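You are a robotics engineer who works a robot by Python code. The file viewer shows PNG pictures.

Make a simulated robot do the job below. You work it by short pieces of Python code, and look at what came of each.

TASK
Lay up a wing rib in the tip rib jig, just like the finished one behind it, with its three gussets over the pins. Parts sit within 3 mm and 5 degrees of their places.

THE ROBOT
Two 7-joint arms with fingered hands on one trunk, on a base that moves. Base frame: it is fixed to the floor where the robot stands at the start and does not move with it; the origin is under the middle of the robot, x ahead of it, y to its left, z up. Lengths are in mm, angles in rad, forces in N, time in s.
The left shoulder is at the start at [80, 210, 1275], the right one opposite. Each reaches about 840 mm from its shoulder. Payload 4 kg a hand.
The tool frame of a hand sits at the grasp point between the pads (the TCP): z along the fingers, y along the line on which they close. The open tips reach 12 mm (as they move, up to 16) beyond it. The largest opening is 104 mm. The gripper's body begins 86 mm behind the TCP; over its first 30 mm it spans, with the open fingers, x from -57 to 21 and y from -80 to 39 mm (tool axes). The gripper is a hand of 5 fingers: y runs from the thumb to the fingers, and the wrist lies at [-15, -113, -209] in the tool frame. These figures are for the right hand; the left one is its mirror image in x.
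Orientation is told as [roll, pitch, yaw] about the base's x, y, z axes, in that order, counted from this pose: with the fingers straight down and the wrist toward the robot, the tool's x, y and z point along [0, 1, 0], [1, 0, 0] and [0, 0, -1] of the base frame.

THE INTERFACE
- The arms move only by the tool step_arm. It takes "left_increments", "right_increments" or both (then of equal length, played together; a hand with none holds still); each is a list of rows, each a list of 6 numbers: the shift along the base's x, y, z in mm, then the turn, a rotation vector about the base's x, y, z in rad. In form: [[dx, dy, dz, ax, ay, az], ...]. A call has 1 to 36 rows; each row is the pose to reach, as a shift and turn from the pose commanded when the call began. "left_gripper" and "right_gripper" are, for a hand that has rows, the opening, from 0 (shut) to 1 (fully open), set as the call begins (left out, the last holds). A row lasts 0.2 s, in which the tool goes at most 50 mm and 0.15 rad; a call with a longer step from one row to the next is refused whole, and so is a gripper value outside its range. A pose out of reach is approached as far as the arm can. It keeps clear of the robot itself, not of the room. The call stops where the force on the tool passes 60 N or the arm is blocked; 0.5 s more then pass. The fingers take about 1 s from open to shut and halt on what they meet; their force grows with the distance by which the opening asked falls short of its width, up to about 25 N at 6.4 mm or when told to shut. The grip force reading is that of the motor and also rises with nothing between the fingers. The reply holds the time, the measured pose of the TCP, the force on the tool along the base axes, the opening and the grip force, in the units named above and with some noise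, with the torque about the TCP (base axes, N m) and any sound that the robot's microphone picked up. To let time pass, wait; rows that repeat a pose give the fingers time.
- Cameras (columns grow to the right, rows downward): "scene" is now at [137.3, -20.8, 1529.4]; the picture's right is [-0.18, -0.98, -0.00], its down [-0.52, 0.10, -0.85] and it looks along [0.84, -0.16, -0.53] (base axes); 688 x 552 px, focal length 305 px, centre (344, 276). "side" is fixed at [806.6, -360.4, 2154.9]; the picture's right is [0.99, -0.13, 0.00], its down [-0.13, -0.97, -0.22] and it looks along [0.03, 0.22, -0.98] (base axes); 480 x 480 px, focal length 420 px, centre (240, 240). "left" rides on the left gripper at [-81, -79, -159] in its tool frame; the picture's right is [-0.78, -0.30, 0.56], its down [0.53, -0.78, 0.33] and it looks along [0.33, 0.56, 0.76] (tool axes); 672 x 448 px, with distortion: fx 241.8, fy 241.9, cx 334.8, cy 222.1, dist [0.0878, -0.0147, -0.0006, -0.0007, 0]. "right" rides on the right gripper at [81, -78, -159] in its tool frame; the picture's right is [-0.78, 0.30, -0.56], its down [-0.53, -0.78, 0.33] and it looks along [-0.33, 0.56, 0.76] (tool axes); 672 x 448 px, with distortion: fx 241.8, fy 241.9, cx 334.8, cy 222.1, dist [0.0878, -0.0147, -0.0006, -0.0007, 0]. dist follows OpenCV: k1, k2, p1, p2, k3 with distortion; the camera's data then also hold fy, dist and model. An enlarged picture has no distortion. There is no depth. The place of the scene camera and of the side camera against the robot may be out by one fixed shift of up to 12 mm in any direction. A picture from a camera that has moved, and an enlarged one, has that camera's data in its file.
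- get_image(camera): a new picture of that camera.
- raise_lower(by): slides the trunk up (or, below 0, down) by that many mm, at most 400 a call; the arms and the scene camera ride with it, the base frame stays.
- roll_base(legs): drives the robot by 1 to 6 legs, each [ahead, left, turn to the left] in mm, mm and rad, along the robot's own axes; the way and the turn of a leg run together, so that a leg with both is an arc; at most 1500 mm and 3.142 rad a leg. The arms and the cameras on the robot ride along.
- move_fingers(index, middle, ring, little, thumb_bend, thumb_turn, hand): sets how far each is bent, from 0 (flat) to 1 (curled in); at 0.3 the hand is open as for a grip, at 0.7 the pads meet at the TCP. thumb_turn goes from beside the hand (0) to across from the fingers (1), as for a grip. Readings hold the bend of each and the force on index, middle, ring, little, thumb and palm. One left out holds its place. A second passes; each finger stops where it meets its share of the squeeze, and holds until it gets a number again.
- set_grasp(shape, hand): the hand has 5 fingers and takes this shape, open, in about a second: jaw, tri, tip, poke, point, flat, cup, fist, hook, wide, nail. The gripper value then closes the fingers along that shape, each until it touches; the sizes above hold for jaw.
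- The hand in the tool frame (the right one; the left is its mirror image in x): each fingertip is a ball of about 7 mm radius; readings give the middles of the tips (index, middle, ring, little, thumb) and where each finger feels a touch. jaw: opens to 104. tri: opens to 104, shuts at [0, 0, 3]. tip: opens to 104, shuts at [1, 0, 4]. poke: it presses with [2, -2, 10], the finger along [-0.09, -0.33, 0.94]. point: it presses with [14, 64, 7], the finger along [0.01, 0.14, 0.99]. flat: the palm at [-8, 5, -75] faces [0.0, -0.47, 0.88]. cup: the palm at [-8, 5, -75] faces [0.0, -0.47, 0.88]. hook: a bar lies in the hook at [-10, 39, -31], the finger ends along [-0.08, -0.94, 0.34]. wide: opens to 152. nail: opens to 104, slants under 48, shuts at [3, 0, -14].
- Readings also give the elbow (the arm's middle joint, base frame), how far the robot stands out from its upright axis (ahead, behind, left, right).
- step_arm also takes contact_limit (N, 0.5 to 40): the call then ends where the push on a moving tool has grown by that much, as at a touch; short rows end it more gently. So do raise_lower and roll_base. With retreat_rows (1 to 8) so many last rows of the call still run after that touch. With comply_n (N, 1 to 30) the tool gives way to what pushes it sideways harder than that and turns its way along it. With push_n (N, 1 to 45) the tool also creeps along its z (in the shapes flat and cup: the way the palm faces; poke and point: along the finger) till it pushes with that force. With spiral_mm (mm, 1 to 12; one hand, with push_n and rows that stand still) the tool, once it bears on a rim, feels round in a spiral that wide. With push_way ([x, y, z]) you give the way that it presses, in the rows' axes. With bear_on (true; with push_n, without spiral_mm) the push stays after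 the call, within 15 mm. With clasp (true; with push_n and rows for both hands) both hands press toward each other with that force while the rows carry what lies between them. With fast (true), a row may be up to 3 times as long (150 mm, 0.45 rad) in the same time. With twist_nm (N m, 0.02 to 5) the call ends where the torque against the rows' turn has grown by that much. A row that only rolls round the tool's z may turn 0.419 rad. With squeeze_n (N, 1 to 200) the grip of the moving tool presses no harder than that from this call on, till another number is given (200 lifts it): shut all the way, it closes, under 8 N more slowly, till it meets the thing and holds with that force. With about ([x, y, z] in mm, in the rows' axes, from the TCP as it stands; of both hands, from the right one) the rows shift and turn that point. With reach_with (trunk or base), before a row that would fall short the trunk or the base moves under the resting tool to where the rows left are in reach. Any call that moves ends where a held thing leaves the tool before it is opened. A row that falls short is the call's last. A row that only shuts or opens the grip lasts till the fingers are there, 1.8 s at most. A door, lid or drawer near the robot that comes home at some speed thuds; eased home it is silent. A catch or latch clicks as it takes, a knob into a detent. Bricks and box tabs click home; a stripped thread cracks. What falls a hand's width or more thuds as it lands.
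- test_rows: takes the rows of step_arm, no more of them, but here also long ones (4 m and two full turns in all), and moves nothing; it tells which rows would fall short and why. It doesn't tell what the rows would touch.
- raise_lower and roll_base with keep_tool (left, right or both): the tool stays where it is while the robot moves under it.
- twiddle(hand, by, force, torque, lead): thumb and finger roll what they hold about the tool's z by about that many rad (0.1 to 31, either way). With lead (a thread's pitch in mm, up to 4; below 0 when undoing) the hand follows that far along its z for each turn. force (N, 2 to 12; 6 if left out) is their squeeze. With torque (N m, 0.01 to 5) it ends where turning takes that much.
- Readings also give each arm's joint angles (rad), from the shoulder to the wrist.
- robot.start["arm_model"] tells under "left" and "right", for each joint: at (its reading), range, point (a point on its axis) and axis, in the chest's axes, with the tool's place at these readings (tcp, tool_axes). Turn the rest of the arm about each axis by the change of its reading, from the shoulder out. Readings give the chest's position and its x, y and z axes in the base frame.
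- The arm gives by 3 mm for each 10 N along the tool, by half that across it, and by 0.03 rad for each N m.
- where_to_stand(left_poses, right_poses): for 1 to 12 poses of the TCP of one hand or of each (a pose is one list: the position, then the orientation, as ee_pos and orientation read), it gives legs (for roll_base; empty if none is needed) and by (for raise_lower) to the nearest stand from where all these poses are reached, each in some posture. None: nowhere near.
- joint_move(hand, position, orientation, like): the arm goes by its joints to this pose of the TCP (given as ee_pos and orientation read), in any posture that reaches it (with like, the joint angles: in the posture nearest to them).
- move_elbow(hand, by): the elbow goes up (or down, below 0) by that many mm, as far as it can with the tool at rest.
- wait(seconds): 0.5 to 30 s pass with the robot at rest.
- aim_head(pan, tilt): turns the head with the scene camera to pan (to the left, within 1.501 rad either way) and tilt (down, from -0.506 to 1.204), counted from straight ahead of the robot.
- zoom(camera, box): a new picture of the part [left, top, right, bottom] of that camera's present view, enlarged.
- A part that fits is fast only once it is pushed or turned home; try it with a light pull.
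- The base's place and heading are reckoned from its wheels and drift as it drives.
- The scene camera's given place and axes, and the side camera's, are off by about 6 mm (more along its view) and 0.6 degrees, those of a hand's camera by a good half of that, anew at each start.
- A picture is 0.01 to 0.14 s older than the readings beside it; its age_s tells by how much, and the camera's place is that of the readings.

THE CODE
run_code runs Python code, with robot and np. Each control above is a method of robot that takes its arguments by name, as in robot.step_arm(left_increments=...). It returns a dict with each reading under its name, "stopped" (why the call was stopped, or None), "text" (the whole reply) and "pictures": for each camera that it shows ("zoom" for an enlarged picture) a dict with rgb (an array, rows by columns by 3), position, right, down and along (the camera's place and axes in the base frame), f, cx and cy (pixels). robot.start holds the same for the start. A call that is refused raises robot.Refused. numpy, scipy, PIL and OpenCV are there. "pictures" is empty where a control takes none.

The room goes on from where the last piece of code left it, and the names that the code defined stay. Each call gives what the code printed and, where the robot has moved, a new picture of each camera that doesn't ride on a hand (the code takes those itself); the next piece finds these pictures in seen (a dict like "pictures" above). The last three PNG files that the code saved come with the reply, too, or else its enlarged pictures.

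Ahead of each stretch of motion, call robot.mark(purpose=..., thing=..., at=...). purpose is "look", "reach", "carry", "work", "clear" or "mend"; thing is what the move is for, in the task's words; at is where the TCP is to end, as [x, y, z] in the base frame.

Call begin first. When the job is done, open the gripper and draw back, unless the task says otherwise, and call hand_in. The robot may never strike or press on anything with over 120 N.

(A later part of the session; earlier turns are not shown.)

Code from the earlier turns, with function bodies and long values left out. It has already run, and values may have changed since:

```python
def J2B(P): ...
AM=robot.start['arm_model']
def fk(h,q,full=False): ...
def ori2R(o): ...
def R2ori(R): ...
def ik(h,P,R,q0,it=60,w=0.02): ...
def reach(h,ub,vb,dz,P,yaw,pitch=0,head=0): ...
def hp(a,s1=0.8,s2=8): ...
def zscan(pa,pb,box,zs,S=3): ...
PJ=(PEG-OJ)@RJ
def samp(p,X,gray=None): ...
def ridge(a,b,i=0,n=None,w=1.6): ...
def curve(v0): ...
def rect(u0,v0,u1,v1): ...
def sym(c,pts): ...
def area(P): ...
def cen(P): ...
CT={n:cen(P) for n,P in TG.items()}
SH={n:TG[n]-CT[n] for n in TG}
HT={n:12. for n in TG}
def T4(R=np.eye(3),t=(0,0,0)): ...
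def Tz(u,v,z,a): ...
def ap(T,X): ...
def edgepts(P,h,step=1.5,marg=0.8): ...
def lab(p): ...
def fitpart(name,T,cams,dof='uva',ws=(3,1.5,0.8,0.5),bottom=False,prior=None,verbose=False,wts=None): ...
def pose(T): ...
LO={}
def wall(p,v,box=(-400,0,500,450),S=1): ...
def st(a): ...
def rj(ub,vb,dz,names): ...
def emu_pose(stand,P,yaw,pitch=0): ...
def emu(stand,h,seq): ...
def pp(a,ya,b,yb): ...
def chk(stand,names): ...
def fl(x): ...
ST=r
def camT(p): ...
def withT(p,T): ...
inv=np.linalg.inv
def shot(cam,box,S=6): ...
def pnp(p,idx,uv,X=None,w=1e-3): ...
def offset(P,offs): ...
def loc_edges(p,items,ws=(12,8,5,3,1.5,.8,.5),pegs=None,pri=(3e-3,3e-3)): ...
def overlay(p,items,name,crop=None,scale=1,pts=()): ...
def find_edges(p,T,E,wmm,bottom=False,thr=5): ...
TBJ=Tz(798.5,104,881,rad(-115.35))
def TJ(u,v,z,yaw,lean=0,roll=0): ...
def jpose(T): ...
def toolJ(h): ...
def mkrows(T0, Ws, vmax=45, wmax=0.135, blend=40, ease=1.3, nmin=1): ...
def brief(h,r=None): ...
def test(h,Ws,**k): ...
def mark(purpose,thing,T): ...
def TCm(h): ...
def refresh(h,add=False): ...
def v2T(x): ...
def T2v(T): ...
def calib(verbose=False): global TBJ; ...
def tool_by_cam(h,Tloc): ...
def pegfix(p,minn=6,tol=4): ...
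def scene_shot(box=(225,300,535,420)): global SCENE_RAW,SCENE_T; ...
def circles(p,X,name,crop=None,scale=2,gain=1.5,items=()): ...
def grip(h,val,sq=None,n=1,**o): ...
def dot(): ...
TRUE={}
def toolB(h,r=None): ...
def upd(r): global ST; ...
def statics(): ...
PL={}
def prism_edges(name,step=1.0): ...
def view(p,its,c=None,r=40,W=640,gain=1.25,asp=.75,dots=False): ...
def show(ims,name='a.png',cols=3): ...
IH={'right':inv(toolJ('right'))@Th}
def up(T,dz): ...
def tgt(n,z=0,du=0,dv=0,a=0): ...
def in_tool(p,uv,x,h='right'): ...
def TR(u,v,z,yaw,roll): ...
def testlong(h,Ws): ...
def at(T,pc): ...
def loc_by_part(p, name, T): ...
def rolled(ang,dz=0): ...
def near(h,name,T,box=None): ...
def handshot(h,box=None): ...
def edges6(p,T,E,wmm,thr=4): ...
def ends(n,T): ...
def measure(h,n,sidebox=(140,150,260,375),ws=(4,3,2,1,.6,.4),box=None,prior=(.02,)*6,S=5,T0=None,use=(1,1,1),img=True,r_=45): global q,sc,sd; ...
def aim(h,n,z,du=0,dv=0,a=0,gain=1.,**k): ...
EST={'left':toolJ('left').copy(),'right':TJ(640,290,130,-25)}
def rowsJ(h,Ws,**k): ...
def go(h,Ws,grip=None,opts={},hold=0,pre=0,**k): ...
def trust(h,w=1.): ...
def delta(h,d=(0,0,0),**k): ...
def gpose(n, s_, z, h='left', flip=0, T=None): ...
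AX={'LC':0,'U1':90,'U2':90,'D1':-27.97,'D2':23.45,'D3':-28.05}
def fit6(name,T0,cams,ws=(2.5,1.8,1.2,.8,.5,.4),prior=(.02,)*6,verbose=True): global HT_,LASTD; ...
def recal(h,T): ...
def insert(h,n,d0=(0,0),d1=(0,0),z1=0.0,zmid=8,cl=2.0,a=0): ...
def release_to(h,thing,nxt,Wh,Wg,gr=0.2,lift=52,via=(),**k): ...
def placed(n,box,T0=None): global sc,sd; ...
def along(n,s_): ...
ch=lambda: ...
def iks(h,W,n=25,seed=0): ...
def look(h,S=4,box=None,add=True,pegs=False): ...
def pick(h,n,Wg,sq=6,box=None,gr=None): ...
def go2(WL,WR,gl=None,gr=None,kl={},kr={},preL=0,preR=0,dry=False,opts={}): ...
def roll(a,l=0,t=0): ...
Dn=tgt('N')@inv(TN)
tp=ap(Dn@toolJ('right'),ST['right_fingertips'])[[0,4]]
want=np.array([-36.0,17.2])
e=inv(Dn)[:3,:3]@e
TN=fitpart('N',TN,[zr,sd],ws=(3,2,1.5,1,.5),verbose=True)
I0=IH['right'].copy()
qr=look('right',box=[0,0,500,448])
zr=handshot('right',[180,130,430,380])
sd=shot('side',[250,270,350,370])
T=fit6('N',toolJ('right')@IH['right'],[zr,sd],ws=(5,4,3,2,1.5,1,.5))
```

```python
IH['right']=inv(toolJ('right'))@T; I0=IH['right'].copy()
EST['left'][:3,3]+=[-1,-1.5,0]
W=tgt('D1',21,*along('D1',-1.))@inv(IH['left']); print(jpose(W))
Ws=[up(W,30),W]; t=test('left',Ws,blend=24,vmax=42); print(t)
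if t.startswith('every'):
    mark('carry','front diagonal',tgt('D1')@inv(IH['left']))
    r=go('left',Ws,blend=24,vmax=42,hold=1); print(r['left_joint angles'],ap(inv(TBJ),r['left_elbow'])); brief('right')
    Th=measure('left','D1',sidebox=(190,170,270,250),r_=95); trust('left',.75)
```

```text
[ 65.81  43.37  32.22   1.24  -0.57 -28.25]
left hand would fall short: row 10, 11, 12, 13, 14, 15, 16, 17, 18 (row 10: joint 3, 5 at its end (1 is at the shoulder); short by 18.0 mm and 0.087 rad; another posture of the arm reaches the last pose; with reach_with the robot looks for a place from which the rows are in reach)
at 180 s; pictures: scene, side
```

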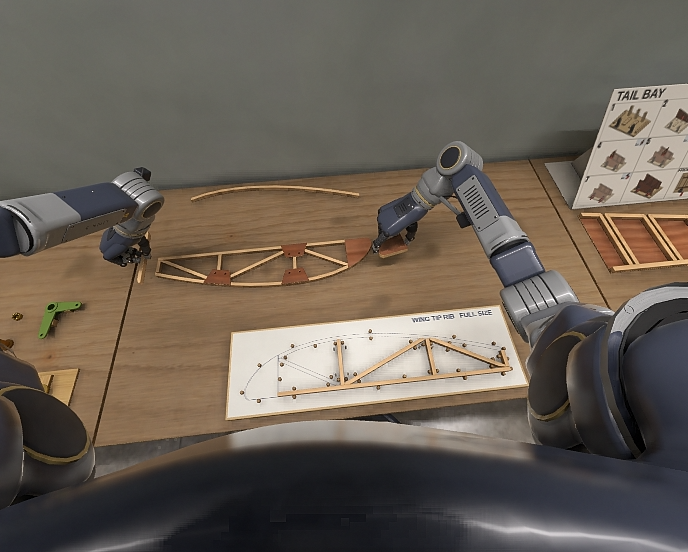

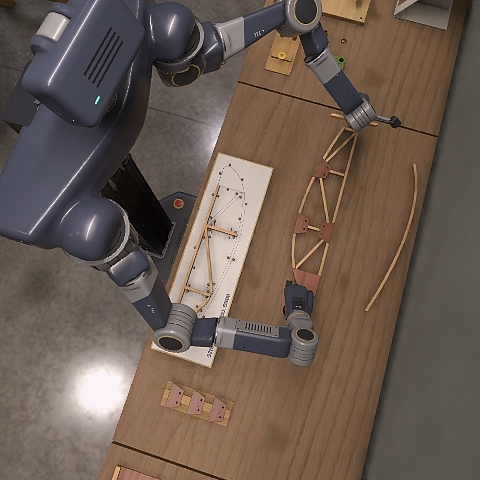

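```python
brief('left'); brief('right')
print(ST['left_joint angles'] if 'left_joint angles' in ST else [k for k in ST if 'left' in k])
print(np.array(AM['left']['range']))
W=tgt('D1',21,*along('D1',-1.))@inv(IH['left']); print(jpose(W), pose(IH['left']))
for q_,mg,el in iks('left',W,30): print(np.round(q_,2),round(mg,2),np.round(el))
print('flip')
Wf=Tz(*CT['D1'],0,np.pi)@Tz(-CT['D1'][0],-CT['D1'][1],0,0)@W
for q_,mg,el in iks('left',Wf,20): print(np.round(q_,2),round(mg,2),np.round(el))
a=robot.get_image(camera='scene')['pictures']['scene']['rgb']; b=robot.get_image(camera='side')['pictures']['side']['rgb']
from PIL import Image
Image.fromarray(a).resize((1032,828)).save('a.png'); Image.fromarray(b).resize((960,960)).save('b.png')
```

```text
left t=180.1 stop: None J [-319.71  352.75   54.48   -0.09   -0.39   92.37] F [-0.98  1.86 -0.1 ] open 4.9 gf 7.1 ff [3.0, 3.2, 0.0, 0.0, 6.2, 0.0] chestz 1357.0
right t=180.1 stop: None J [290.34 308.91  62.73   2.13   0.19 103.33] F [-0.3   0.41 -0.3 ] open 67.6 gf 5.7 ff [5.3, 0.1, 0.1, 0.1, 5.3, 0.0] chestz 1357.0
[0.724, 1.412, -2.19, 1.056, -2.023, 1.278, -0.911]
[[-1.87  1.87]
 [-1.15  2.16]
 [-2.57  2.57]
 [ 0.03  2.57]
 [-2.86  2.86]
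 [-2.01  2.01]
 [-3.    3.  ]]
[ 65.81  43.37  32.22   1.24  -0.57 -28.25] [ -0.59   0.58  11.24 179.18  -1.09 151.77]
[ 0.15 -0.89 -0.43  2.12 -0.07 -0.67 -0.42] 0.27 [ -66. -340.  301.]
[-1.21 -0.67  0.05  2.12  2.69  0.96 -2.28] 0.17 [-282. -169.  254.]
[ 0.46 -1.   -0.46  2.12  0.12 -0.68 -0.86] 0.15 [  13. -338.  331.]
[ 0.19 -0.9  -0.44  2.12 -0.05 -0.67 -0.47] 0.25 [ -57. -341.  304.]
[-0.98 -0.67 -0.05  2.12 -0.44 -0.9   0.7 ] 0.45 [-262. -208.  254.]
[-0.2  -0.78 -0.35  2.12 -0.25 -0.71  0.02] 0.38 [-146. -315.  276.]
[-0.81 -0.68 -0.12  2.12 -0.42 -0.85  0.58] 0.45 [-243. -235.  255.]
[ 0.29 -0.94 -0.45  2.12  0.02 -0.66 -0.62] 0.21 [ -30. -342.  314.]
[ 0.14 -0.88 -0.43  2.12 -0.08 -0.67 -0.41] 0.27 [ -68. -340.  301.]
[ 0.37 -0.97 -0.45  2.12  0.07 -0.67 -0.74] 0.18 [  -9. -341.  322.]
[ 0.63 -1.08 -0.45  2.12  0.23 -0.71 -1.12] 0.07 [  60. -324.  352.]
[-0.83 -0.67 -0.12  2.12 -0.42 -0.86  0.59] 0.45 [-246. -232.  255.]
[ 0.39 -0.98 -0.46  2.12  0.08 -0.67 -0.77] 0.17 [  -3. -341.  325.]
[-0.34 -0.74 -0.31  2.12 -0.31 -0.74  0.17] 0.41 [-173. -300.  269.]
[-1.27 -0.67  0.08  2.12  2.69  0.97 -2.24] 0.18 [-286. -159.  254.]
[-0.34 -0.74 -0.31  2.12 -0.31 -0.74  0.17] 0.41 [-173. -300.  269.]
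[-1.09 -0.66 -0.    2.12 -0.45 -0.93  0.78] 0.45 [-272. -190.  253.]
flip
[-1.51  1.32  2.22  1.51  1.44  1.49 -0.51] 0.35 [200. -98. 415.]
[ 0.11  1.08 -1.98  1.51 -1.49  1.54  0.99] 0.47 [-140.  167.  342.]
[-1.58  1.22  2.11  1.51  1.57  1.61 -0.52] 0.28 [ 191. -119.  384.]
[ 0.11  1.08 -1.98  1.51  1.65 -1.53 -2.15] 0.47 [-140.  167.  343.]
[-1.49  1.35  2.25  1.51  1.4   1.45 -0.5 ] 0.31 [201. -90. 423.]
[ 1.45 -1.02 -1.22  1.51 -1.33 -1.83  2.65] 0.13 [ 161. -148.  326.]
[ 0.21  0.78 -1.71  1.51 -1.83  1.84  0.96] 0.17 [-157.  107.  266.]
[-1.69  1.01  1.92  1.51  1.82  1.83 -0.49] 0.17 [ 160. -148.  325.]
[ 0.22  0.71 -1.64  1.51  1.23 -1.91 -2.2 ] 0.09 [-156.   89.  250.]
[ 1.45 -1.02 -1.22  1.51  1.81  1.82 -0.49] 0.13 [ 161. -148.  327.]
[-1.7   0.99  1.89  1.51 -1.29 -1.86  2.66] 0.15 [ 155. -151.  318.]
[ 1.45 -1.02 -1.22  1.51  1.81  1.83 -0.49] 0.14 [ 160. -148.  325.]
[-1.57  1.24  2.14  1.51 -1.6  -1.58  2.63] 0.3 [ 194. -114.  392.]
[-1.52  1.3   2.2   1.51  1.46  1.51 -0.51] 0.34 [ 199. -101.  410.]
at 180 s; pictures: a.png, b.png
```

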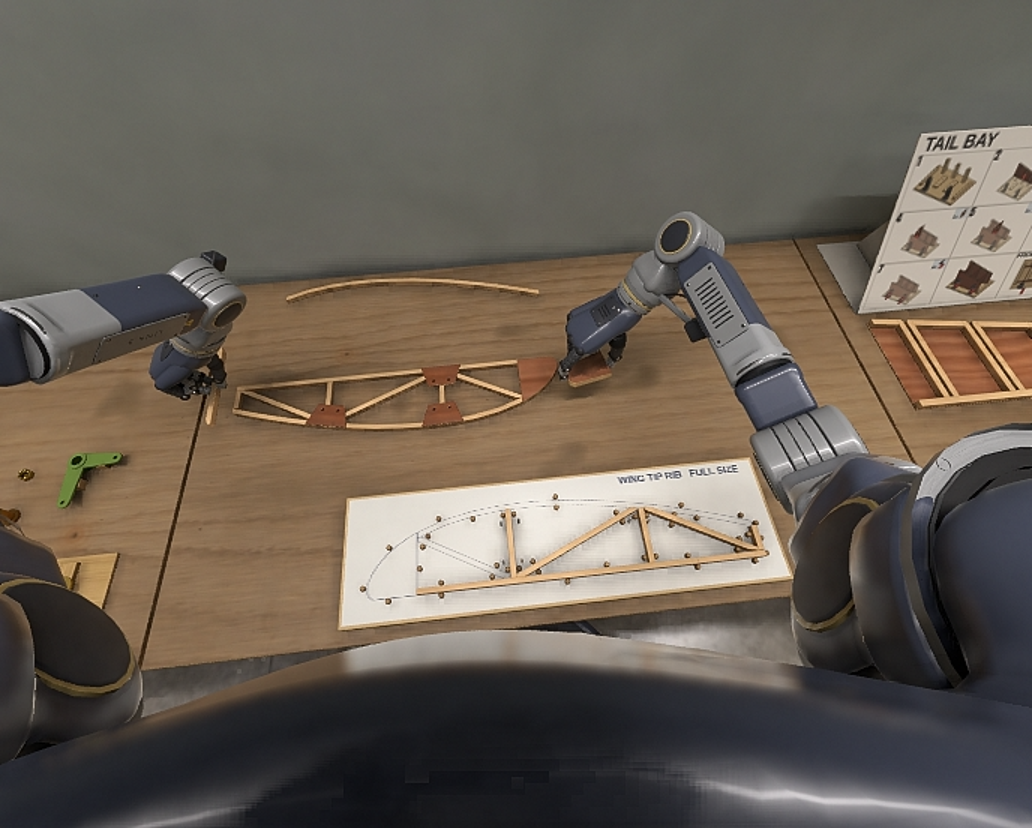

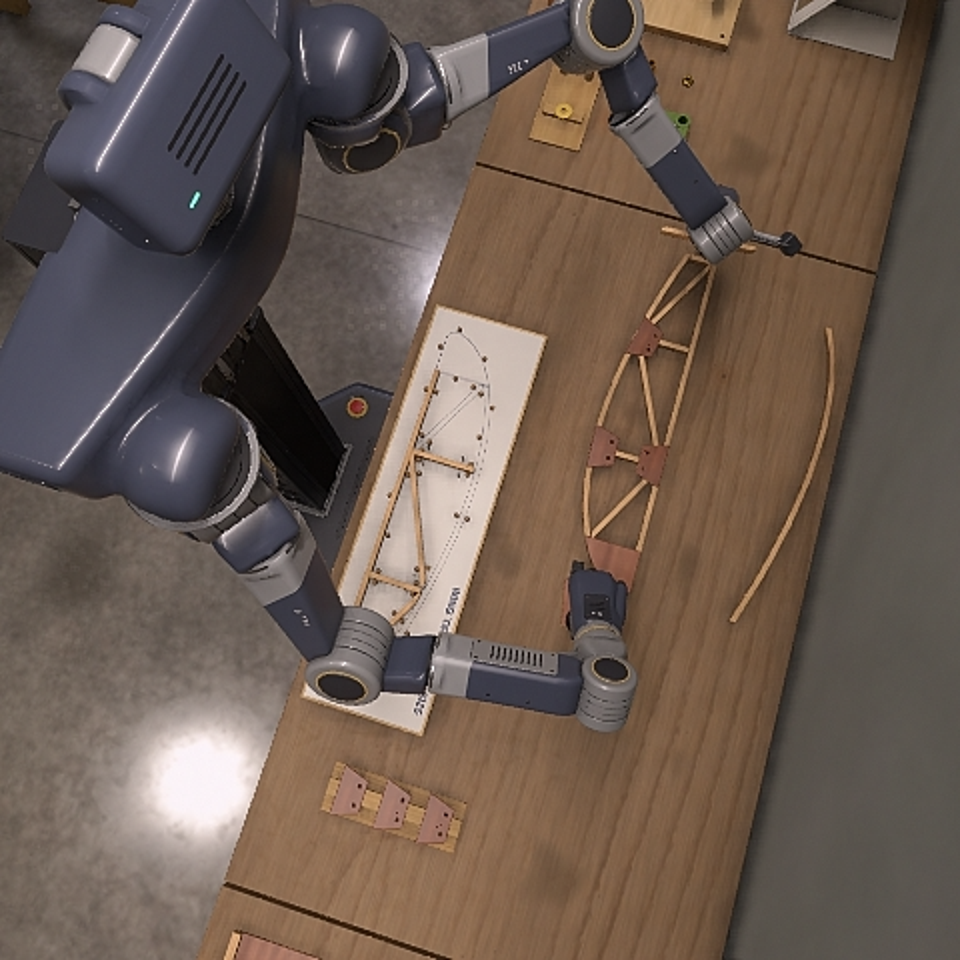

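```python
print(SH['D1'],AX['D1']); print(np.round(PJ,1))
W=tgt('D1',21,*along('D1',-1.))@inv(IH['left'])
for name,Ws in dict(
  a=[TJ(-280,340,85,20),TJ(-100,200,85,-28),up(W,30),W],
  b=[TJ(-300,350,90,0),up(W,40),W],
  c=[TJ(-200,380,90,30),TJ(-50,300,90,-28),up(W,30),W],
  d=[TJ(-250,200,90,60),TJ(-100,80,90,0),up(W,30),W],
  e=[TJ(-100,150,90,92),up(W,40),W]).items():
    try: print(name,len(rowsJ('left',Ws)),test('left',Ws))
    except Exception as e: print(name,e)
```

```text
[[ 58.32 -35.45]
 [ 67.15 -35.45]
 [ 67.15 -31.12]
 [-58.32  35.45]
 [-67.15  35.45]
 [-67.15  31.12]] -27.9495195843227
[[-76.6  15.4   3.2]
 [-40.2  -5.1   3.2]
 [-40.4  68.8   3.2]
 [  4.2  34.4   3.2]
 [  8.8  65.1   3.2]
 [ 34.6  -5.1   3.2]
 [ 34.7  11.9   3.2]
 [ 16.8  80.1   3.2]
 [ 33.4 104.7   3.2]
 [107.9  12.4   3.2]
 [ 85.3  99.2   3.2]
 [115.8  27.4   3.2]
 [131.   20.    3.2]
 [148.   19.9   3.2]
 [131.   99.8   3.2]
 [168.3  27.4   3.2]
 [175.1  11.8   3.2]
 [147.9  99.9   3.2]
 [214.4  -5.3   3.2]
 [214.2 103.    3.2]
 [214.8 119.9   3.2]
 [274.3  11.8   3.2]
 [303.7  86.1   3.2]
 [310.5  70.5   3.2]
 [330.8  15.9   3.2]
 [347.8  15.9   3.2]
 [330.8  76.2   3.2]
 [347.8  76.2   3.2]
 [394.3  11.8   3.2]
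 [382.4  58.3   3.2]
 [404.3  -5.3   3.2]
 [390.5  73.3   3.2]
 [405.5  86.9   3.2]
 [423.1  64.6   3.2]
 [468.5  12.4   3.2]
 [476.6  27.4   3.2]
 [489.3  -5.2   3.2]
 [491.8  32.2   3.2]
 [508.8   3.2   3.2]
 [490.7  61.8   3.2]
 [508.8  25.2   3.2]
 [508.8  47.8   3.2]]
a 23 left hand would fall short: row 20, 21, 22, 23 (row 20: joint 1, 5 at its end (1 is at the shoulder); short by 46.0 mm and 0.017 rad; another posture of the arm reaches the last pose; with reach_with the robot looks for a place from which the rows are in reach)
b 25 left hand would fall short: row 20, 21, 22, 23, 24, 25 (row 20: joint 1, 5 at its end (1 is at the shoulder); short by 8.0 mm and 0.0 rad; another posture of the arm reaches the last pose; with reach_with the robot looks for a place from which the rows are in reach)
c 24 left hand would fall short: row 20, 21, 22, 23, 24 (row 20: joint 1, 5 at its end (1 is at the shoulder); short by 13.0 mm and 0.017 rad; another posture of the arm reaches the last pose; with reach_with the robot looks for a place from which the rows are in reach)
d 18 left hand would fall short: row 8, 9, 10, 11, 12, 13, 14, 15, 16, 17, 18 (row 8: joint 3, 5 at its end (1 is at the shoulder); short by 9.0 mm and 0.052 rad; another posture of the arm reaches the last pose; with reach_with the robot looks for a place from which the rows are in reach)
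e 24 left hand would fall short: row 19, 20, 21, 22, 23, 24 (row 19: joint 3, 5 at its end (1 is at the shoulder); short by 10.0 mm and 0.105 rad; another posture of the arm reaches the last pose; with reach_with the robot looks for a place from which the rows are in reach)
at 180 s; pictures: scene, side
```

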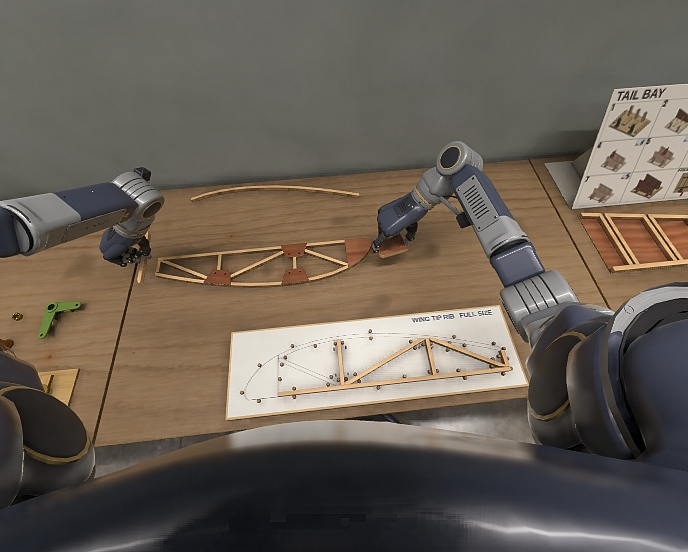

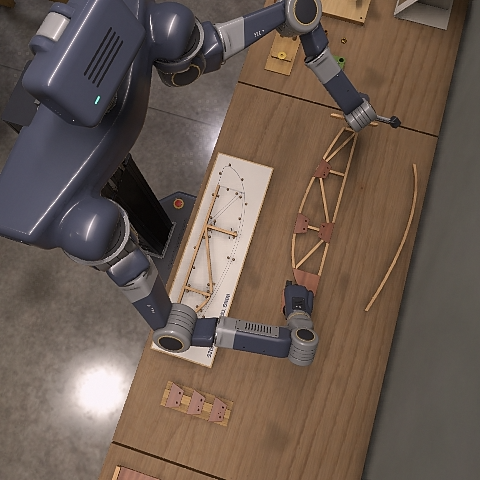

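```python
print(ST['left_fingertips']); print([ (k,ST[k]) for k in ST if 'left' in k and ('bend' in k or 'elbow' in k)])
IHf=IH['left']@Tz(0,0,0,np.pi)
Wf=tgt('D1',21,*along('D1',-1.))@inv(IHf); print(jpose(Wf))
print(test('left',[up(Wf,35),Wf]))
W0=tgt('D1',0)@inv(IHf)
tips=np.array(ST['left_fingertips'])
print(inv(toolB('left'))[:3,:3]@tips.T+inv(toolB('left'))[:3,3:4] if np.abs(tips).max()>200 else ap(W0,tips))
# joint path simulation
q0=np.array(ST['left_joint angles']) if 'left_joint angles' in ST else None
print(q0)
W=tgt('D1',50,*along('D1',-1.))@inv(IH['left'])
for q1 in ([-0.81,-0.68,-0.12,2.12,-0.42,-0.85,0.58],[-0.2,-0.78,-0.35,2.12,-0.25,-0.71,0.02]):
  for t in np.linspace(0,1,9):
    p,R,pts,_=fk('left',q0+(np.array(q1)-q0)*t,True); T=inv(TBJ)@ch()@T4(R,p); print(round(t,2),jpose(T),np.round(ap(inv(TBJ)@ch(),pts[3])))
```

```text
[[-7.2, 9.2, 4.7], [9.5, 8.1, 4.0], [25.4, -4.1, -64.9], [36.8, -5.8, -70.6], [0.2, -9.4, 2.9]]
[('left_bend', [0.68, 0.69, 1.0, 1.0, 0.68, 1.0]), ('left_elbow', [1026.9, 327.2, 1322.4])]
[ 67.82  44.16  32.22   1.24  -0.57 151.75]
every row is in reach
[[ 57.93  38.93   6.79]
 [ 73.17  32.01   7.3 ]
 [ 94.25  36.22  75.76]
 [105.21  32.4   81.31]
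 [ 73.28  51.84   8.12]]
[ 0.72  1.41 -2.19  1.06 -2.02  1.28 -0.91]
0.0 [-319.66  351.39   56.36   -0.07   -0.57   92.33] [-303.  115.  441.]
0.12 [ 14.72 330.6    1.17 -42.41  -1.85  93.5 ] [-250.  131.  361.]
0.25 [266.11 242.48  84.06 -79.52  14.57  99.06] [-190.  117.  290.]
0.38 [ 383.54  174.21  213.06 -109.95   44.34   96.73] [-139.   71.  233.]
0.5 [ 398.39  159.94  291.51 -167.87   75.77   57.05] [-107.    3.  194.]
0.62 [360.11 169.36 277.27  75.28  59.63 -43.63] [-104.  -76.  178.]
0.75 [291.17 156.87 192.96  47.62  29.16 -50.52] [-131. -150.  184.]
0.88 [191.28 108.11  94.62  24.7    7.28 -42.83] [-181. -207.  211.]
1.0 [ 63.37  44.5   32.09   1.34  -0.39 -27.89] [-244. -237.  256.]
0.0 [-319.66  351.39   56.36   -0.07   -0.57   92.33] [-303.  115.  441.]
0.12 [-18.44 316.68 -11.06 -41.39   0.66  93.69] [-266.  118.  358.]
0.25 [216.09 250.72  61.8  -78.3   14.29  99.67] [-220.   96.  285.]
0.38 [ 329.5   215.17  188.73 -109.41   39.22  100.82] [-173.   49.  227.]
0.5 [ 338.27  225.63  273.8  -149.7    68.4    83.45] [-135.  -18.  190.]
0.62 [289.99 247.25 269.85  87.85  70.34 -20.1 ] [-111.  -98.  177.]
0.75 [221.75 232.28 193.33  48.13  41.93 -40.  ] [-106. -181.  189.]
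0.88 [146.82 159.26  97.27  24.99  16.46 -37.9 ] [-119. -256.  223.]
1.0 [ 65.36  43.15  32.28   1.3   -0.67 -28.05] [-146. -316.  277.]
at 180 s; pictures: scene, side
```

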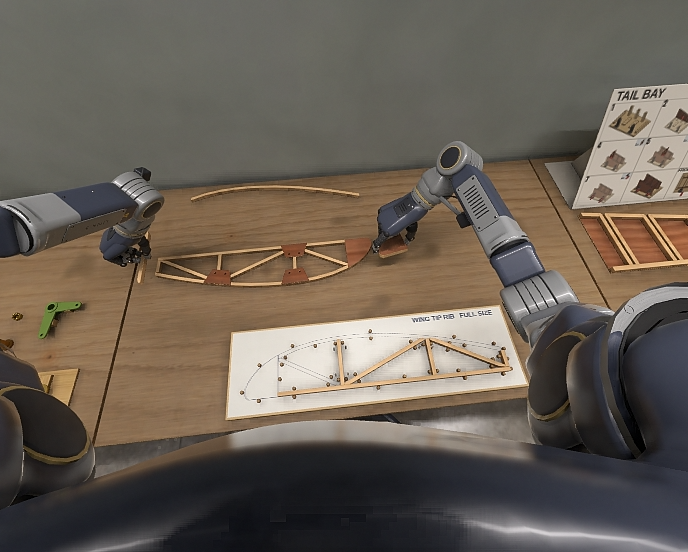

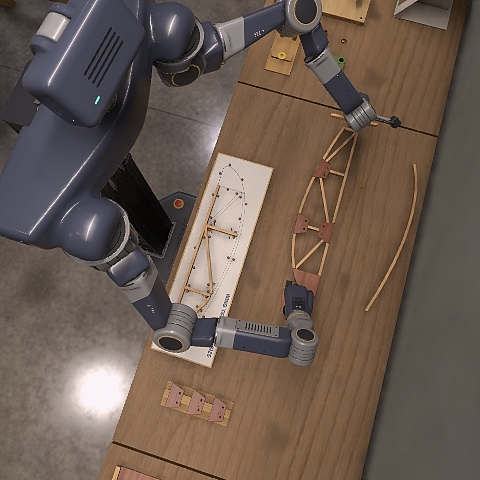

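```python
IH['left']=IHf
mark('carry','front diagonal',tgt('D1',0)@inv(IHf))
r=go('left',[up(Wf,32),Wf],hold=1)
T=measure('left','D1',(190,150,270,250))
```

```text
left t=183.9 stop: None J [ 65.1   42.8   29.2    1.13  -0.84 151.81] F [ 0.06  0.58 -0.4 ] open 4.7 gf 6.9 ff [2.9, 3.1, 0.0, 0.0, 5.9, 0.0] chestz 1357.0
 look left pegs 7 err 0.05 edges 301 0.06 tool [ 63.84  44.68  29.37   1.42  -0.65 151.86] vs reading [-1.26  1.89  0.16  0.29  0.2   0.04]
scene pegs 13 err 0.05 moved [ 0.54  0.61 -0.17  0.05  0.   -0.02]
 fit D1 [63.26 44.19 17.4  -1.24  2.36 -1.78] sd [0.08 0.06 0.15 0.35 0.25 0.04] | left [87 42  8] 0.04 ; side [78  0  0] 0.06 ; scene [74  0  0] 0.05
  err [-4.44  0.89 17.4  -1.24  2.36 -1.78]
  ends err [[-3.35  2.96 19.43]
 [-5.54 -1.17 15.36]]
  inhand [ -0.15   0.41  11.99 179.74  -1.15 -26.38]
at 184 s; pictures: scene, side, dot.png, a.png
```

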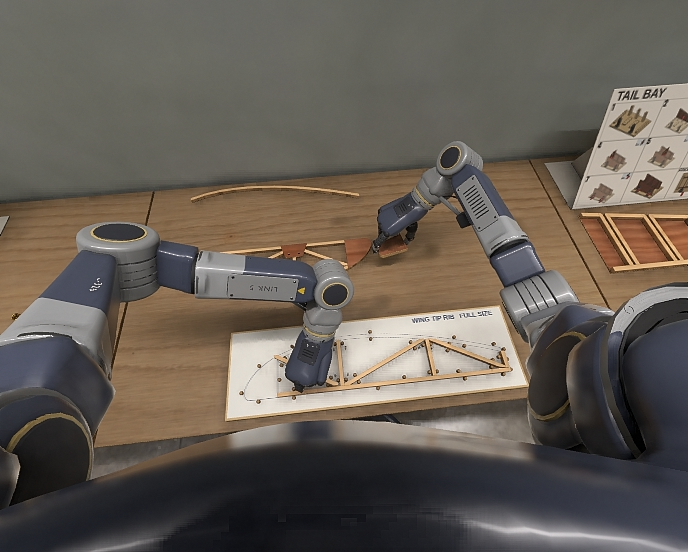

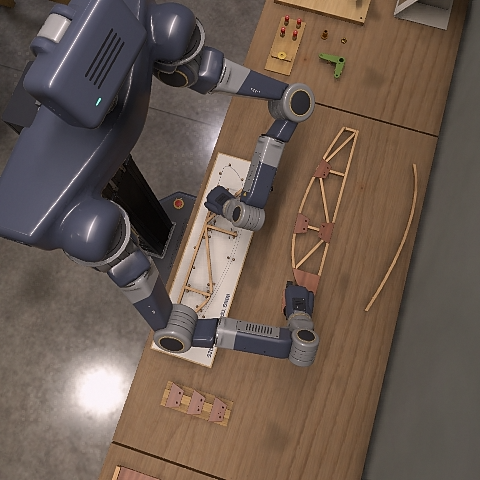

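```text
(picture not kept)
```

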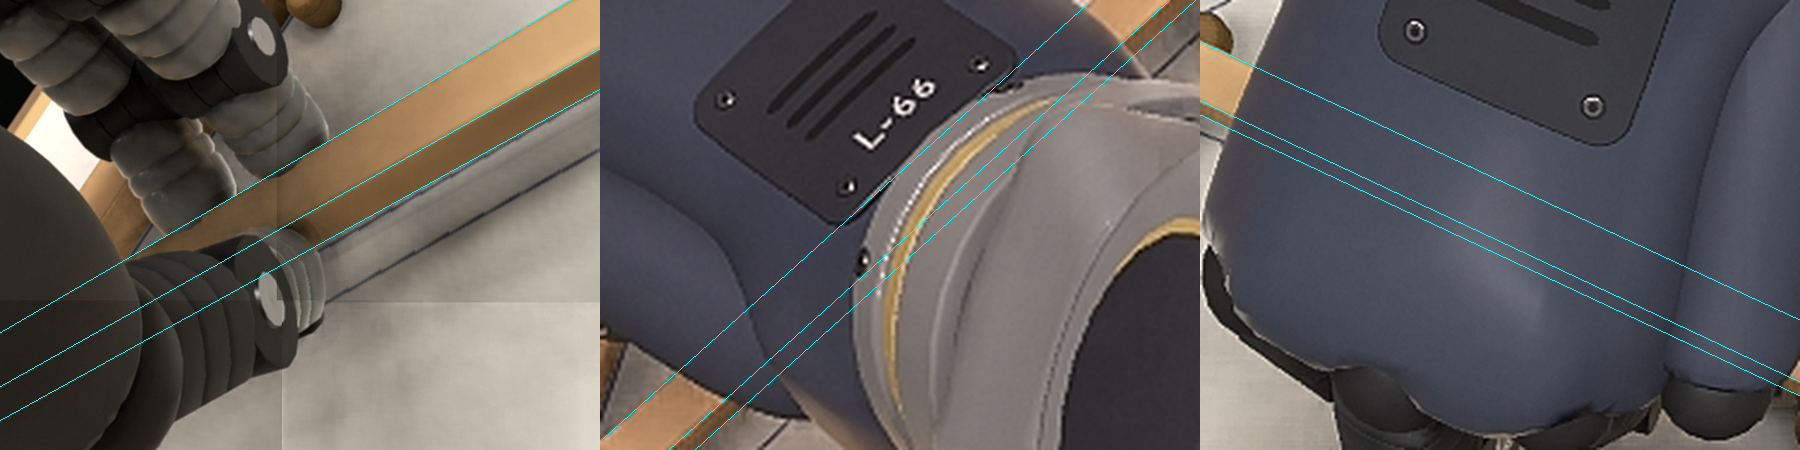

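```python
trust('left',.75)
r=aim('left','D1',13.8,*along('D1',-1.),hold=1)
T=measure('left','D1',(190,150,270,250),r_=85)
```

```text
off command [-3.98  0.52 -2.86] [ 0.18 -0.08  0.1 ]
left t=184.8 stop: None J [ 67.39  42.16  26.41  -0.61   0.36 153.73] F [ 0.26 -0.32 -0.2 ] open 4.7 gf 6.6 ff [3.1, 2.9, 0.0, 0.0, 6.1, 0.0] chestz 1357.0
 look left pegs 7 err 0.04 edges 312 0.06 tool [ 65.58  43.98  26.57  -0.36   0.52 153.82] vs reading [-1.81  1.82  0.15  0.24  0.16  0.1 ]
scene pegs 12 err 0.07 moved [-0.13 -0.32  0.06 -0.03  0.   -0.  ]
 fit D1 [65.16 43.81 14.73  0.07  0.17  1.32] sd [0.08 0.06 0.15 0.34 0.23 0.05] | left [86 41  8] 0.03 ; side [91  0  0] 0.12 ; scene [71  0  0] 0.04
  err [-2.54  0.51 14.73  0.07  0.17  1.32]
  ends err [[-3.28 -1.04 14.96]
 [-1.79  2.06 14.49]]
  inhand [ -0.41   0.41  11.84 179.99  -0.8  -27.49]
at 185 s; pictures: scene, side, dot.png, a.png
```

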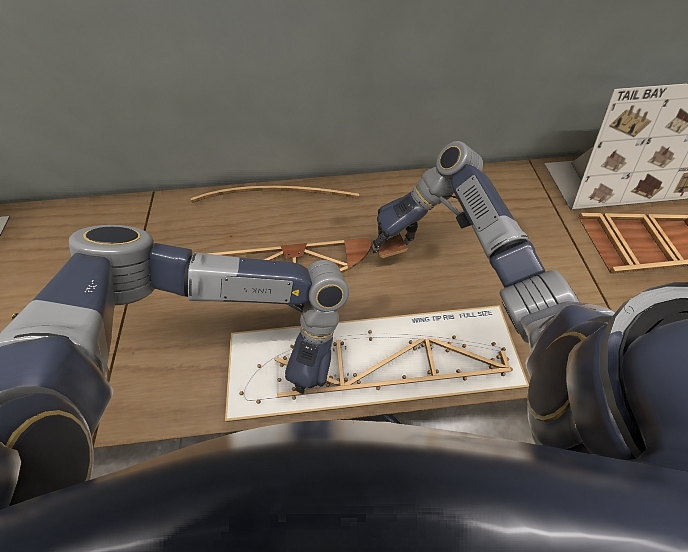

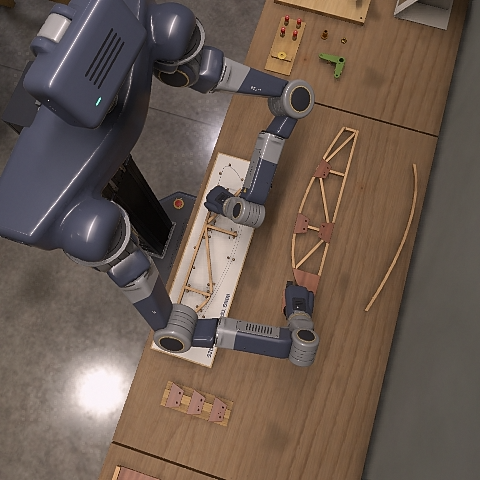

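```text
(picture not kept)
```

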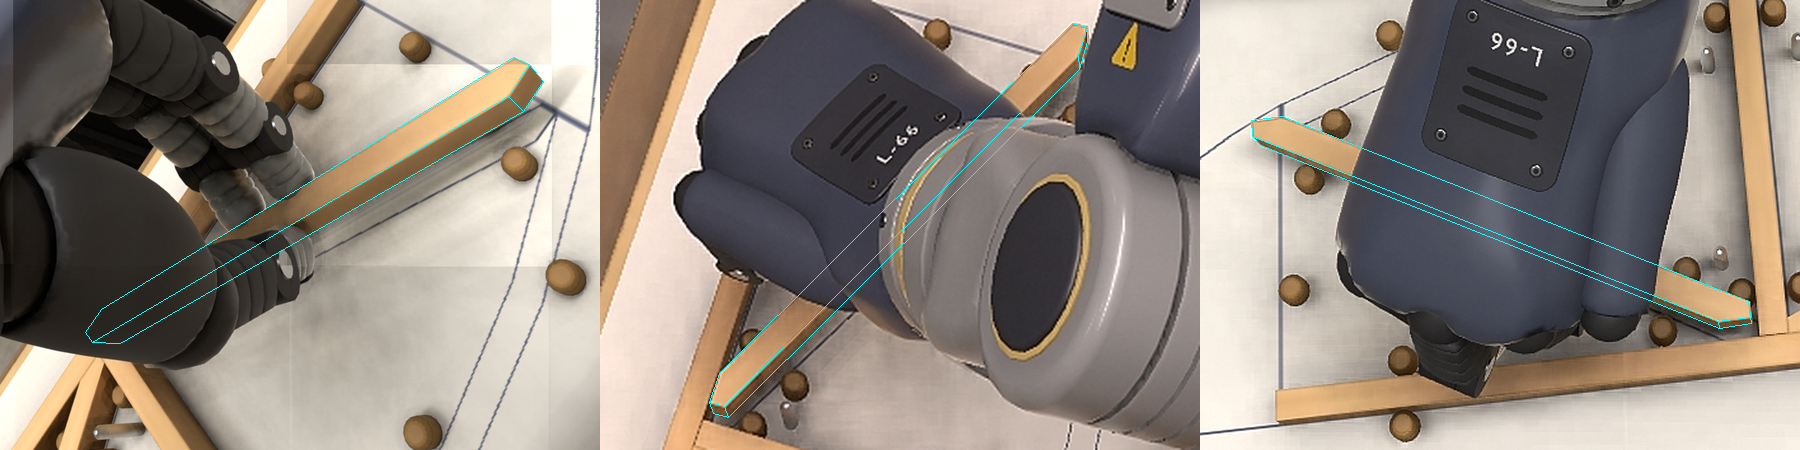

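```python
trust('left',.8)
r=insert('left','D1',along('D1',-1.),along('D1',0.),z1=0.0,zmid=9,a=0.15)
T=measure('left','D1',(190,150,270,250),r_=85)
```

```text
off command [-1.31 -0.04  0.78] [ 0.38 -0.39  0.22]
left t=186.7 stop: None J [ 67.79  42.01  12.12  -0.54   0.67 152.91] F [-0.11 -0.71  0.2 ] open 4.8 gf 7.3 ff [3.2, 3.5, 0.1, 0.0, 5.9, 0.0] chestz 1357.0
 look left pegs 6 err 0.04 edges 304 0.04 tool [ 67.01  44.47  12.    -0.51   0.83 153.01] vs reading [-0.78  2.46 -0.12  0.03  0.17  0.1 ]
scene pegs 12 err 0.04 moved [ 0.21 -0.43  0.05 -0.03 -0.01  0.01]
 fit D1 [66.68 44.42  0.81 -0.43 -0.08 -0.02] sd [0.08 0.07 0.15 0.42 0.24 0.05] | left [87 25  8] 0.02 ; side [86  0  0] 0.07 ; scene [74  0  0] 0.05
  err [-1.02  1.12  0.81 -0.43 -0.08 -0.02]
  ends err [[-1.01  1.15  0.47]
 [-1.04  1.09  1.15]]
  inhand [ -0.44   0.3   11.18 179.5   -0.9  -26.97]
at 187 s; pictures: scene, side, dot.png, a.png
```

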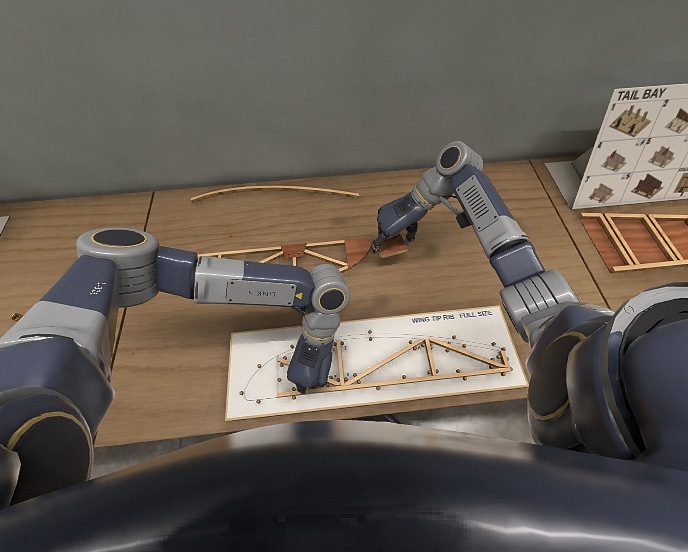

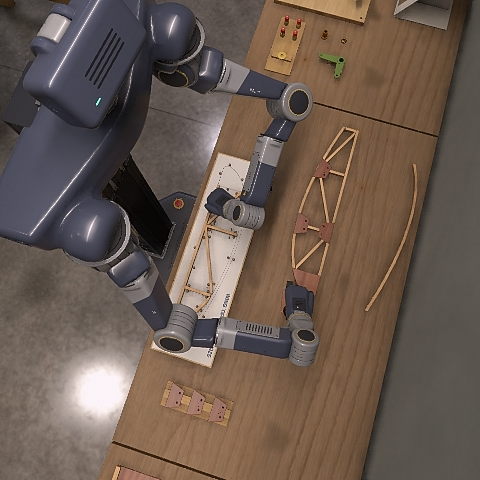

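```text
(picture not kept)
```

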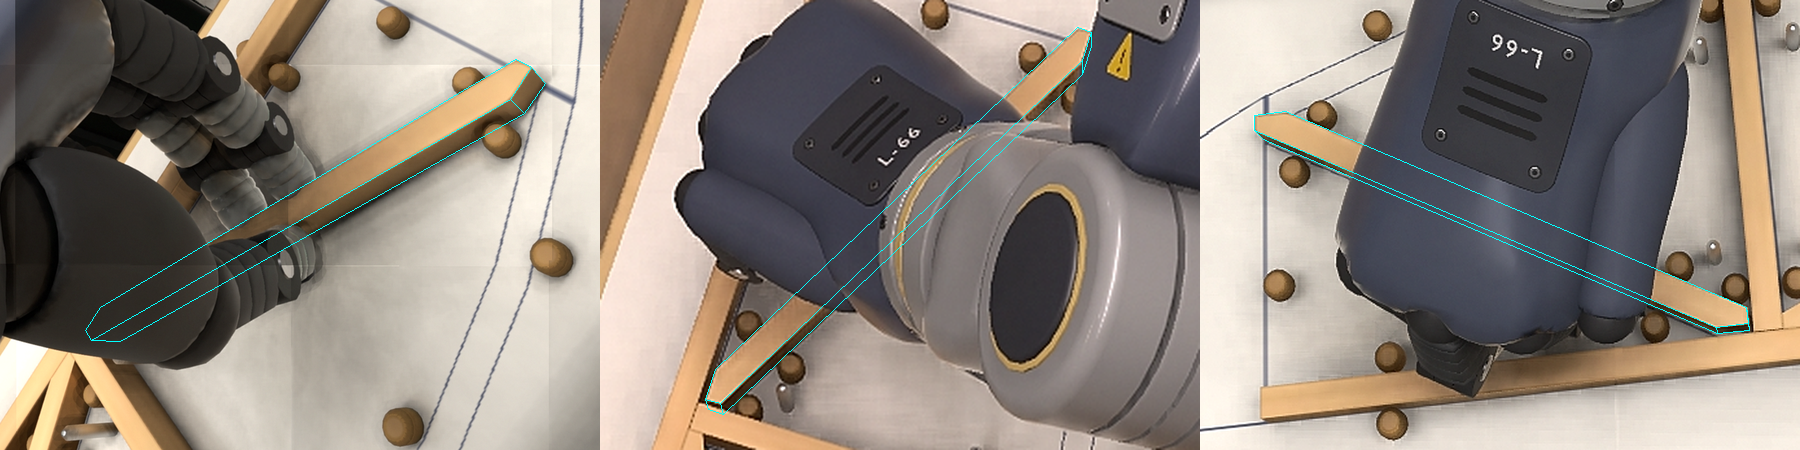

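```python
r=delta('left',(1.6,-1.5,-0.6),hold=1)
T=measure('left','D1',(190,150,270,250),r_=85,img=False)
print(PL['U1'][:3,3], SH['U1'].min(0),SH['U1'].max(0))
```

```text
left t=187.4 stop: None J [ 70.89  41.73  12.46  -0.54   0.57 152.91] F [-0.47 -0.88  0.1 ] open 4.8 gf 7.2 ff [3.2, 3.6, 0.1, 0.0, 5.9, 0.0] chestz 1357.0
 look left pegs 6 err 0.05 edges 264 0.07 tool [ 69.27  43.55  12.78  -0.41   0.88 153.02] vs reading [-1.63  1.83  0.32  0.13  0.3   0.11]
scene pegs 12 err 0.05 moved [-0.26  0.87 -0.16  0.07  0.01 -0.  ]
 fit D1 [68.8  43.72  1.09  1.45 -0.69 -0.06] sd [0.09 0.08 0.16 0.53 0.31 0.05] | left [90 19  8] 0.07 ; side [85  3  0] 0.07 ; scene [74  0  0] 0.05
  err [ 1.1   0.42  1.09  1.45 -0.69 -0.06]
  ends err [[1.13 0.48 1.12]
 [1.07 0.36 1.05]]
  inhand [  -0.67    0.15   11.69 -178.52   -0.28  -26.91]
[139.2   57.08  -0.04] [ -4.   -49.92] [ 4.   49.92]
at 187 s; pictures: scene, side, dot.png
```

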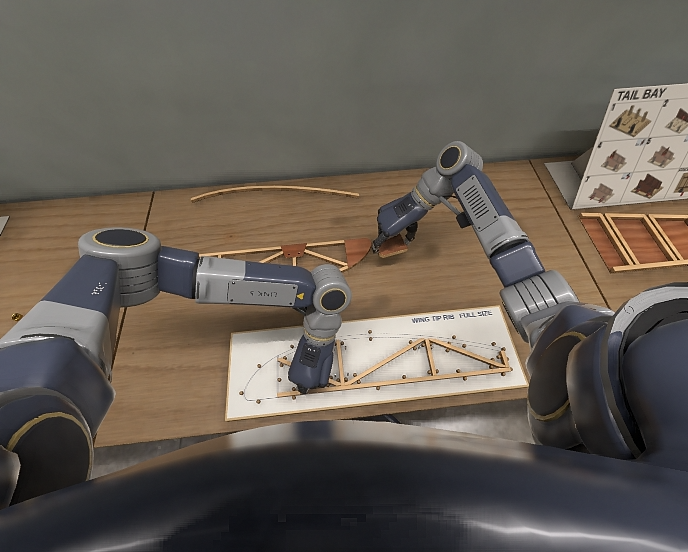

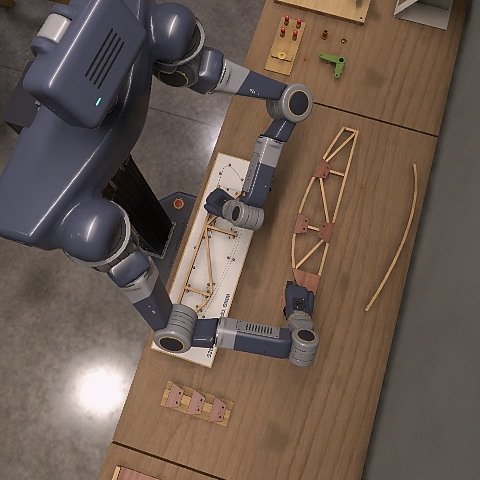

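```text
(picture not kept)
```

```python
print(ST['left_joint angles'],ST['right_joint angles'],ST['right_fingertips'])
trust('left',.8)
E=EST['left']
pre=TJ(-10,470,75,-5)
print(testlong('left',[up(E,55),TJ(20,250,85,75),pre]))
print(testlong('left',[up(E,55),TJ(20,250,85,75),pre,TJ(-6,500,-7,-5),TJ(-6,480,50,-5),TJ(118,162,45,-5),TJ(118,162,11,-5)]))
print(testlong('left',[up(E,55),TJ(20,250,85,75),pre,TJ(-6,500,-7,-5),TJ(-6,480,50,-5),TJ(253,108,45,-5),TJ(253,108,11,-5)]))
print({k:v for k,v in ST.items() if 'stands' in k or 'ahead' in k or 'out' in k})
for q_,mg,el in iks('left',pre,12): print(np.round(q_,2),round(mg,2),np.round(el))
print(SH['UC'][::3])
```

```text
[0.161, 0.998, -1.972, 1.508, -1.597, 1.518, 0.984] [0.611, 0.761, -0.899, 1.033, 1.25, -1.637, -1.655] [[0.4, 40.4, 4.8], [-9.3, -2.7, -58.2], [-25.9, -4.9, -66.3], [-38.2, -5.7, -69.9], [-0.2, -42.2, 2.8]]
  off command [-0.42  1.58  1.54] [-0.03  0.18  0.37]
every row is in reach
every row is in reach
every row is in reach
{'stands out': [576.0, 270.0, 333.0, 406.0], "right joints allow a turn about the tool's z of": [3.316, -1.571], "left joints allow a turn about the tool's z of": [2.618, -2.094]}
[-0.4   0.7   0.53  1.05 -0.23 -1.03 -0.16] 0.98 [-14.  62. 236.]
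[ 0.44  1.2  -1.74  1.05  0.81 -0.76  0.88] 0.83 [-231.  148.  373.]
[-0.23  0.65  0.19  1.05 -0.1  -1.05 -0.03] 0.96 [-52.  63. 228.]
[-0.17  0.65  0.08  1.05 -0.06 -1.05  0.01] 0.96 [-63.  65. 227.]
[ 0.19  0.71 -0.61  1.05  0.21 -1.03  0.29] 0.97 [-139.   80.  240.]
[-0.36  0.68  0.45  1.05 -0.2  -1.04 -0.13] 0.97 [-23.  62. 233.]
[ 0.12  0.68 -0.46  1.05  0.15 -1.04  0.22] 0.96 [-122.   75.  234.]
[ 0.44  1.21 -1.75  1.05 -2.32  0.76 -2.26] 0.54 [-231.  149.  375.]
[-0.65  1.33  1.95  1.05 -0.99 -0.62 -0.91] 0.61 [100. 123. 414.]
[-0.51  0.75  0.76  1.05 -0.33 -1.01 -0.26] 1.0 [ 13.  64. 248.]
[[-252.7   -14.97]
 [-126.72   13.57]
 [  -0.75    9.65]
 [ 125.23  -13.26]
 [ 251.2   -50.  ]
 [ 167.22  -16.02]
 [  41.24   11.77]
 [ -84.73   22.97]
 [-210.71    8.74]]
at 187 s; pictures: scene, side
```

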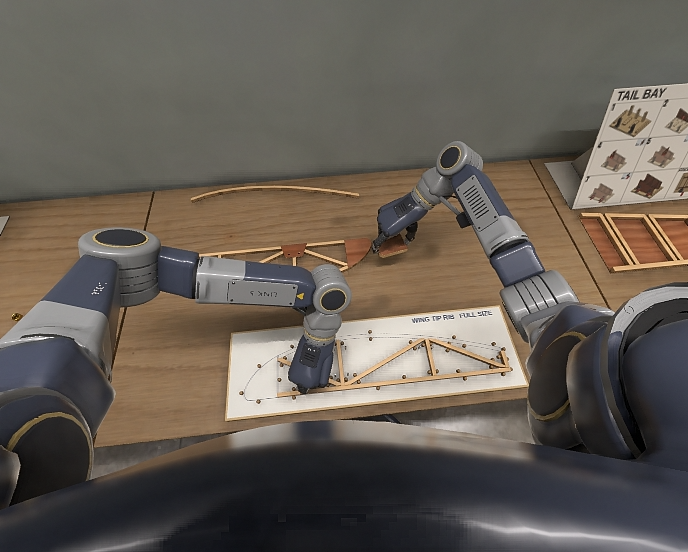

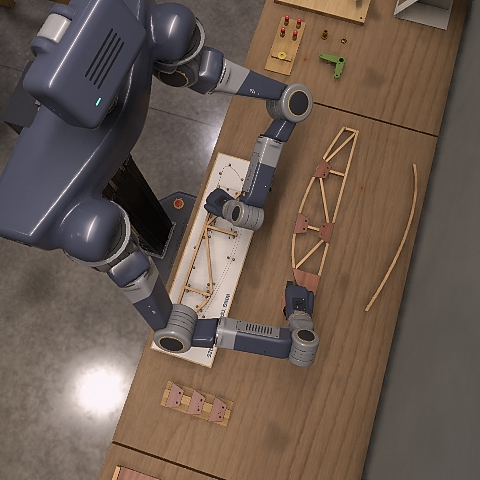

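```python
pre=TJ(-120,450,75,0)
WL=[up(E,58),TJ(-30,240,85,78),pre]
WN=tgt('N',21,-1.,0)@inv(IH['right']); print(jpose(WN),pose(IH['right']))
WR=[up(WN,30),WN]
print(len(rowsJ('left',WL)),len(rowsJ('right',WR)))
print(go2(WL,WR,preR=13,dry=True))
print(SH['N'],HT['N'])
```

```text
[-37.24  18.03  33.33   1.44  -2.95  91.18] [-15.21  -6.96  12.96 177.08   1.5  -88.83]
23 12
every row is in reach
[[ 29.53 -34.58]
 [ 29.53  53.9 ]
 [ 14.48  46.18]
 [ -1.01  36.19]
 [-15.    25.39]
 [-27.49  11.91]
 [-35.98  -1.08]
 [-40.97 -12.06]
 [-41.76 -22.02]
 [-39.18 -29.97]
 [-33.53 -34.58]] 12.0
at 187 s; pictures: scene, side
```

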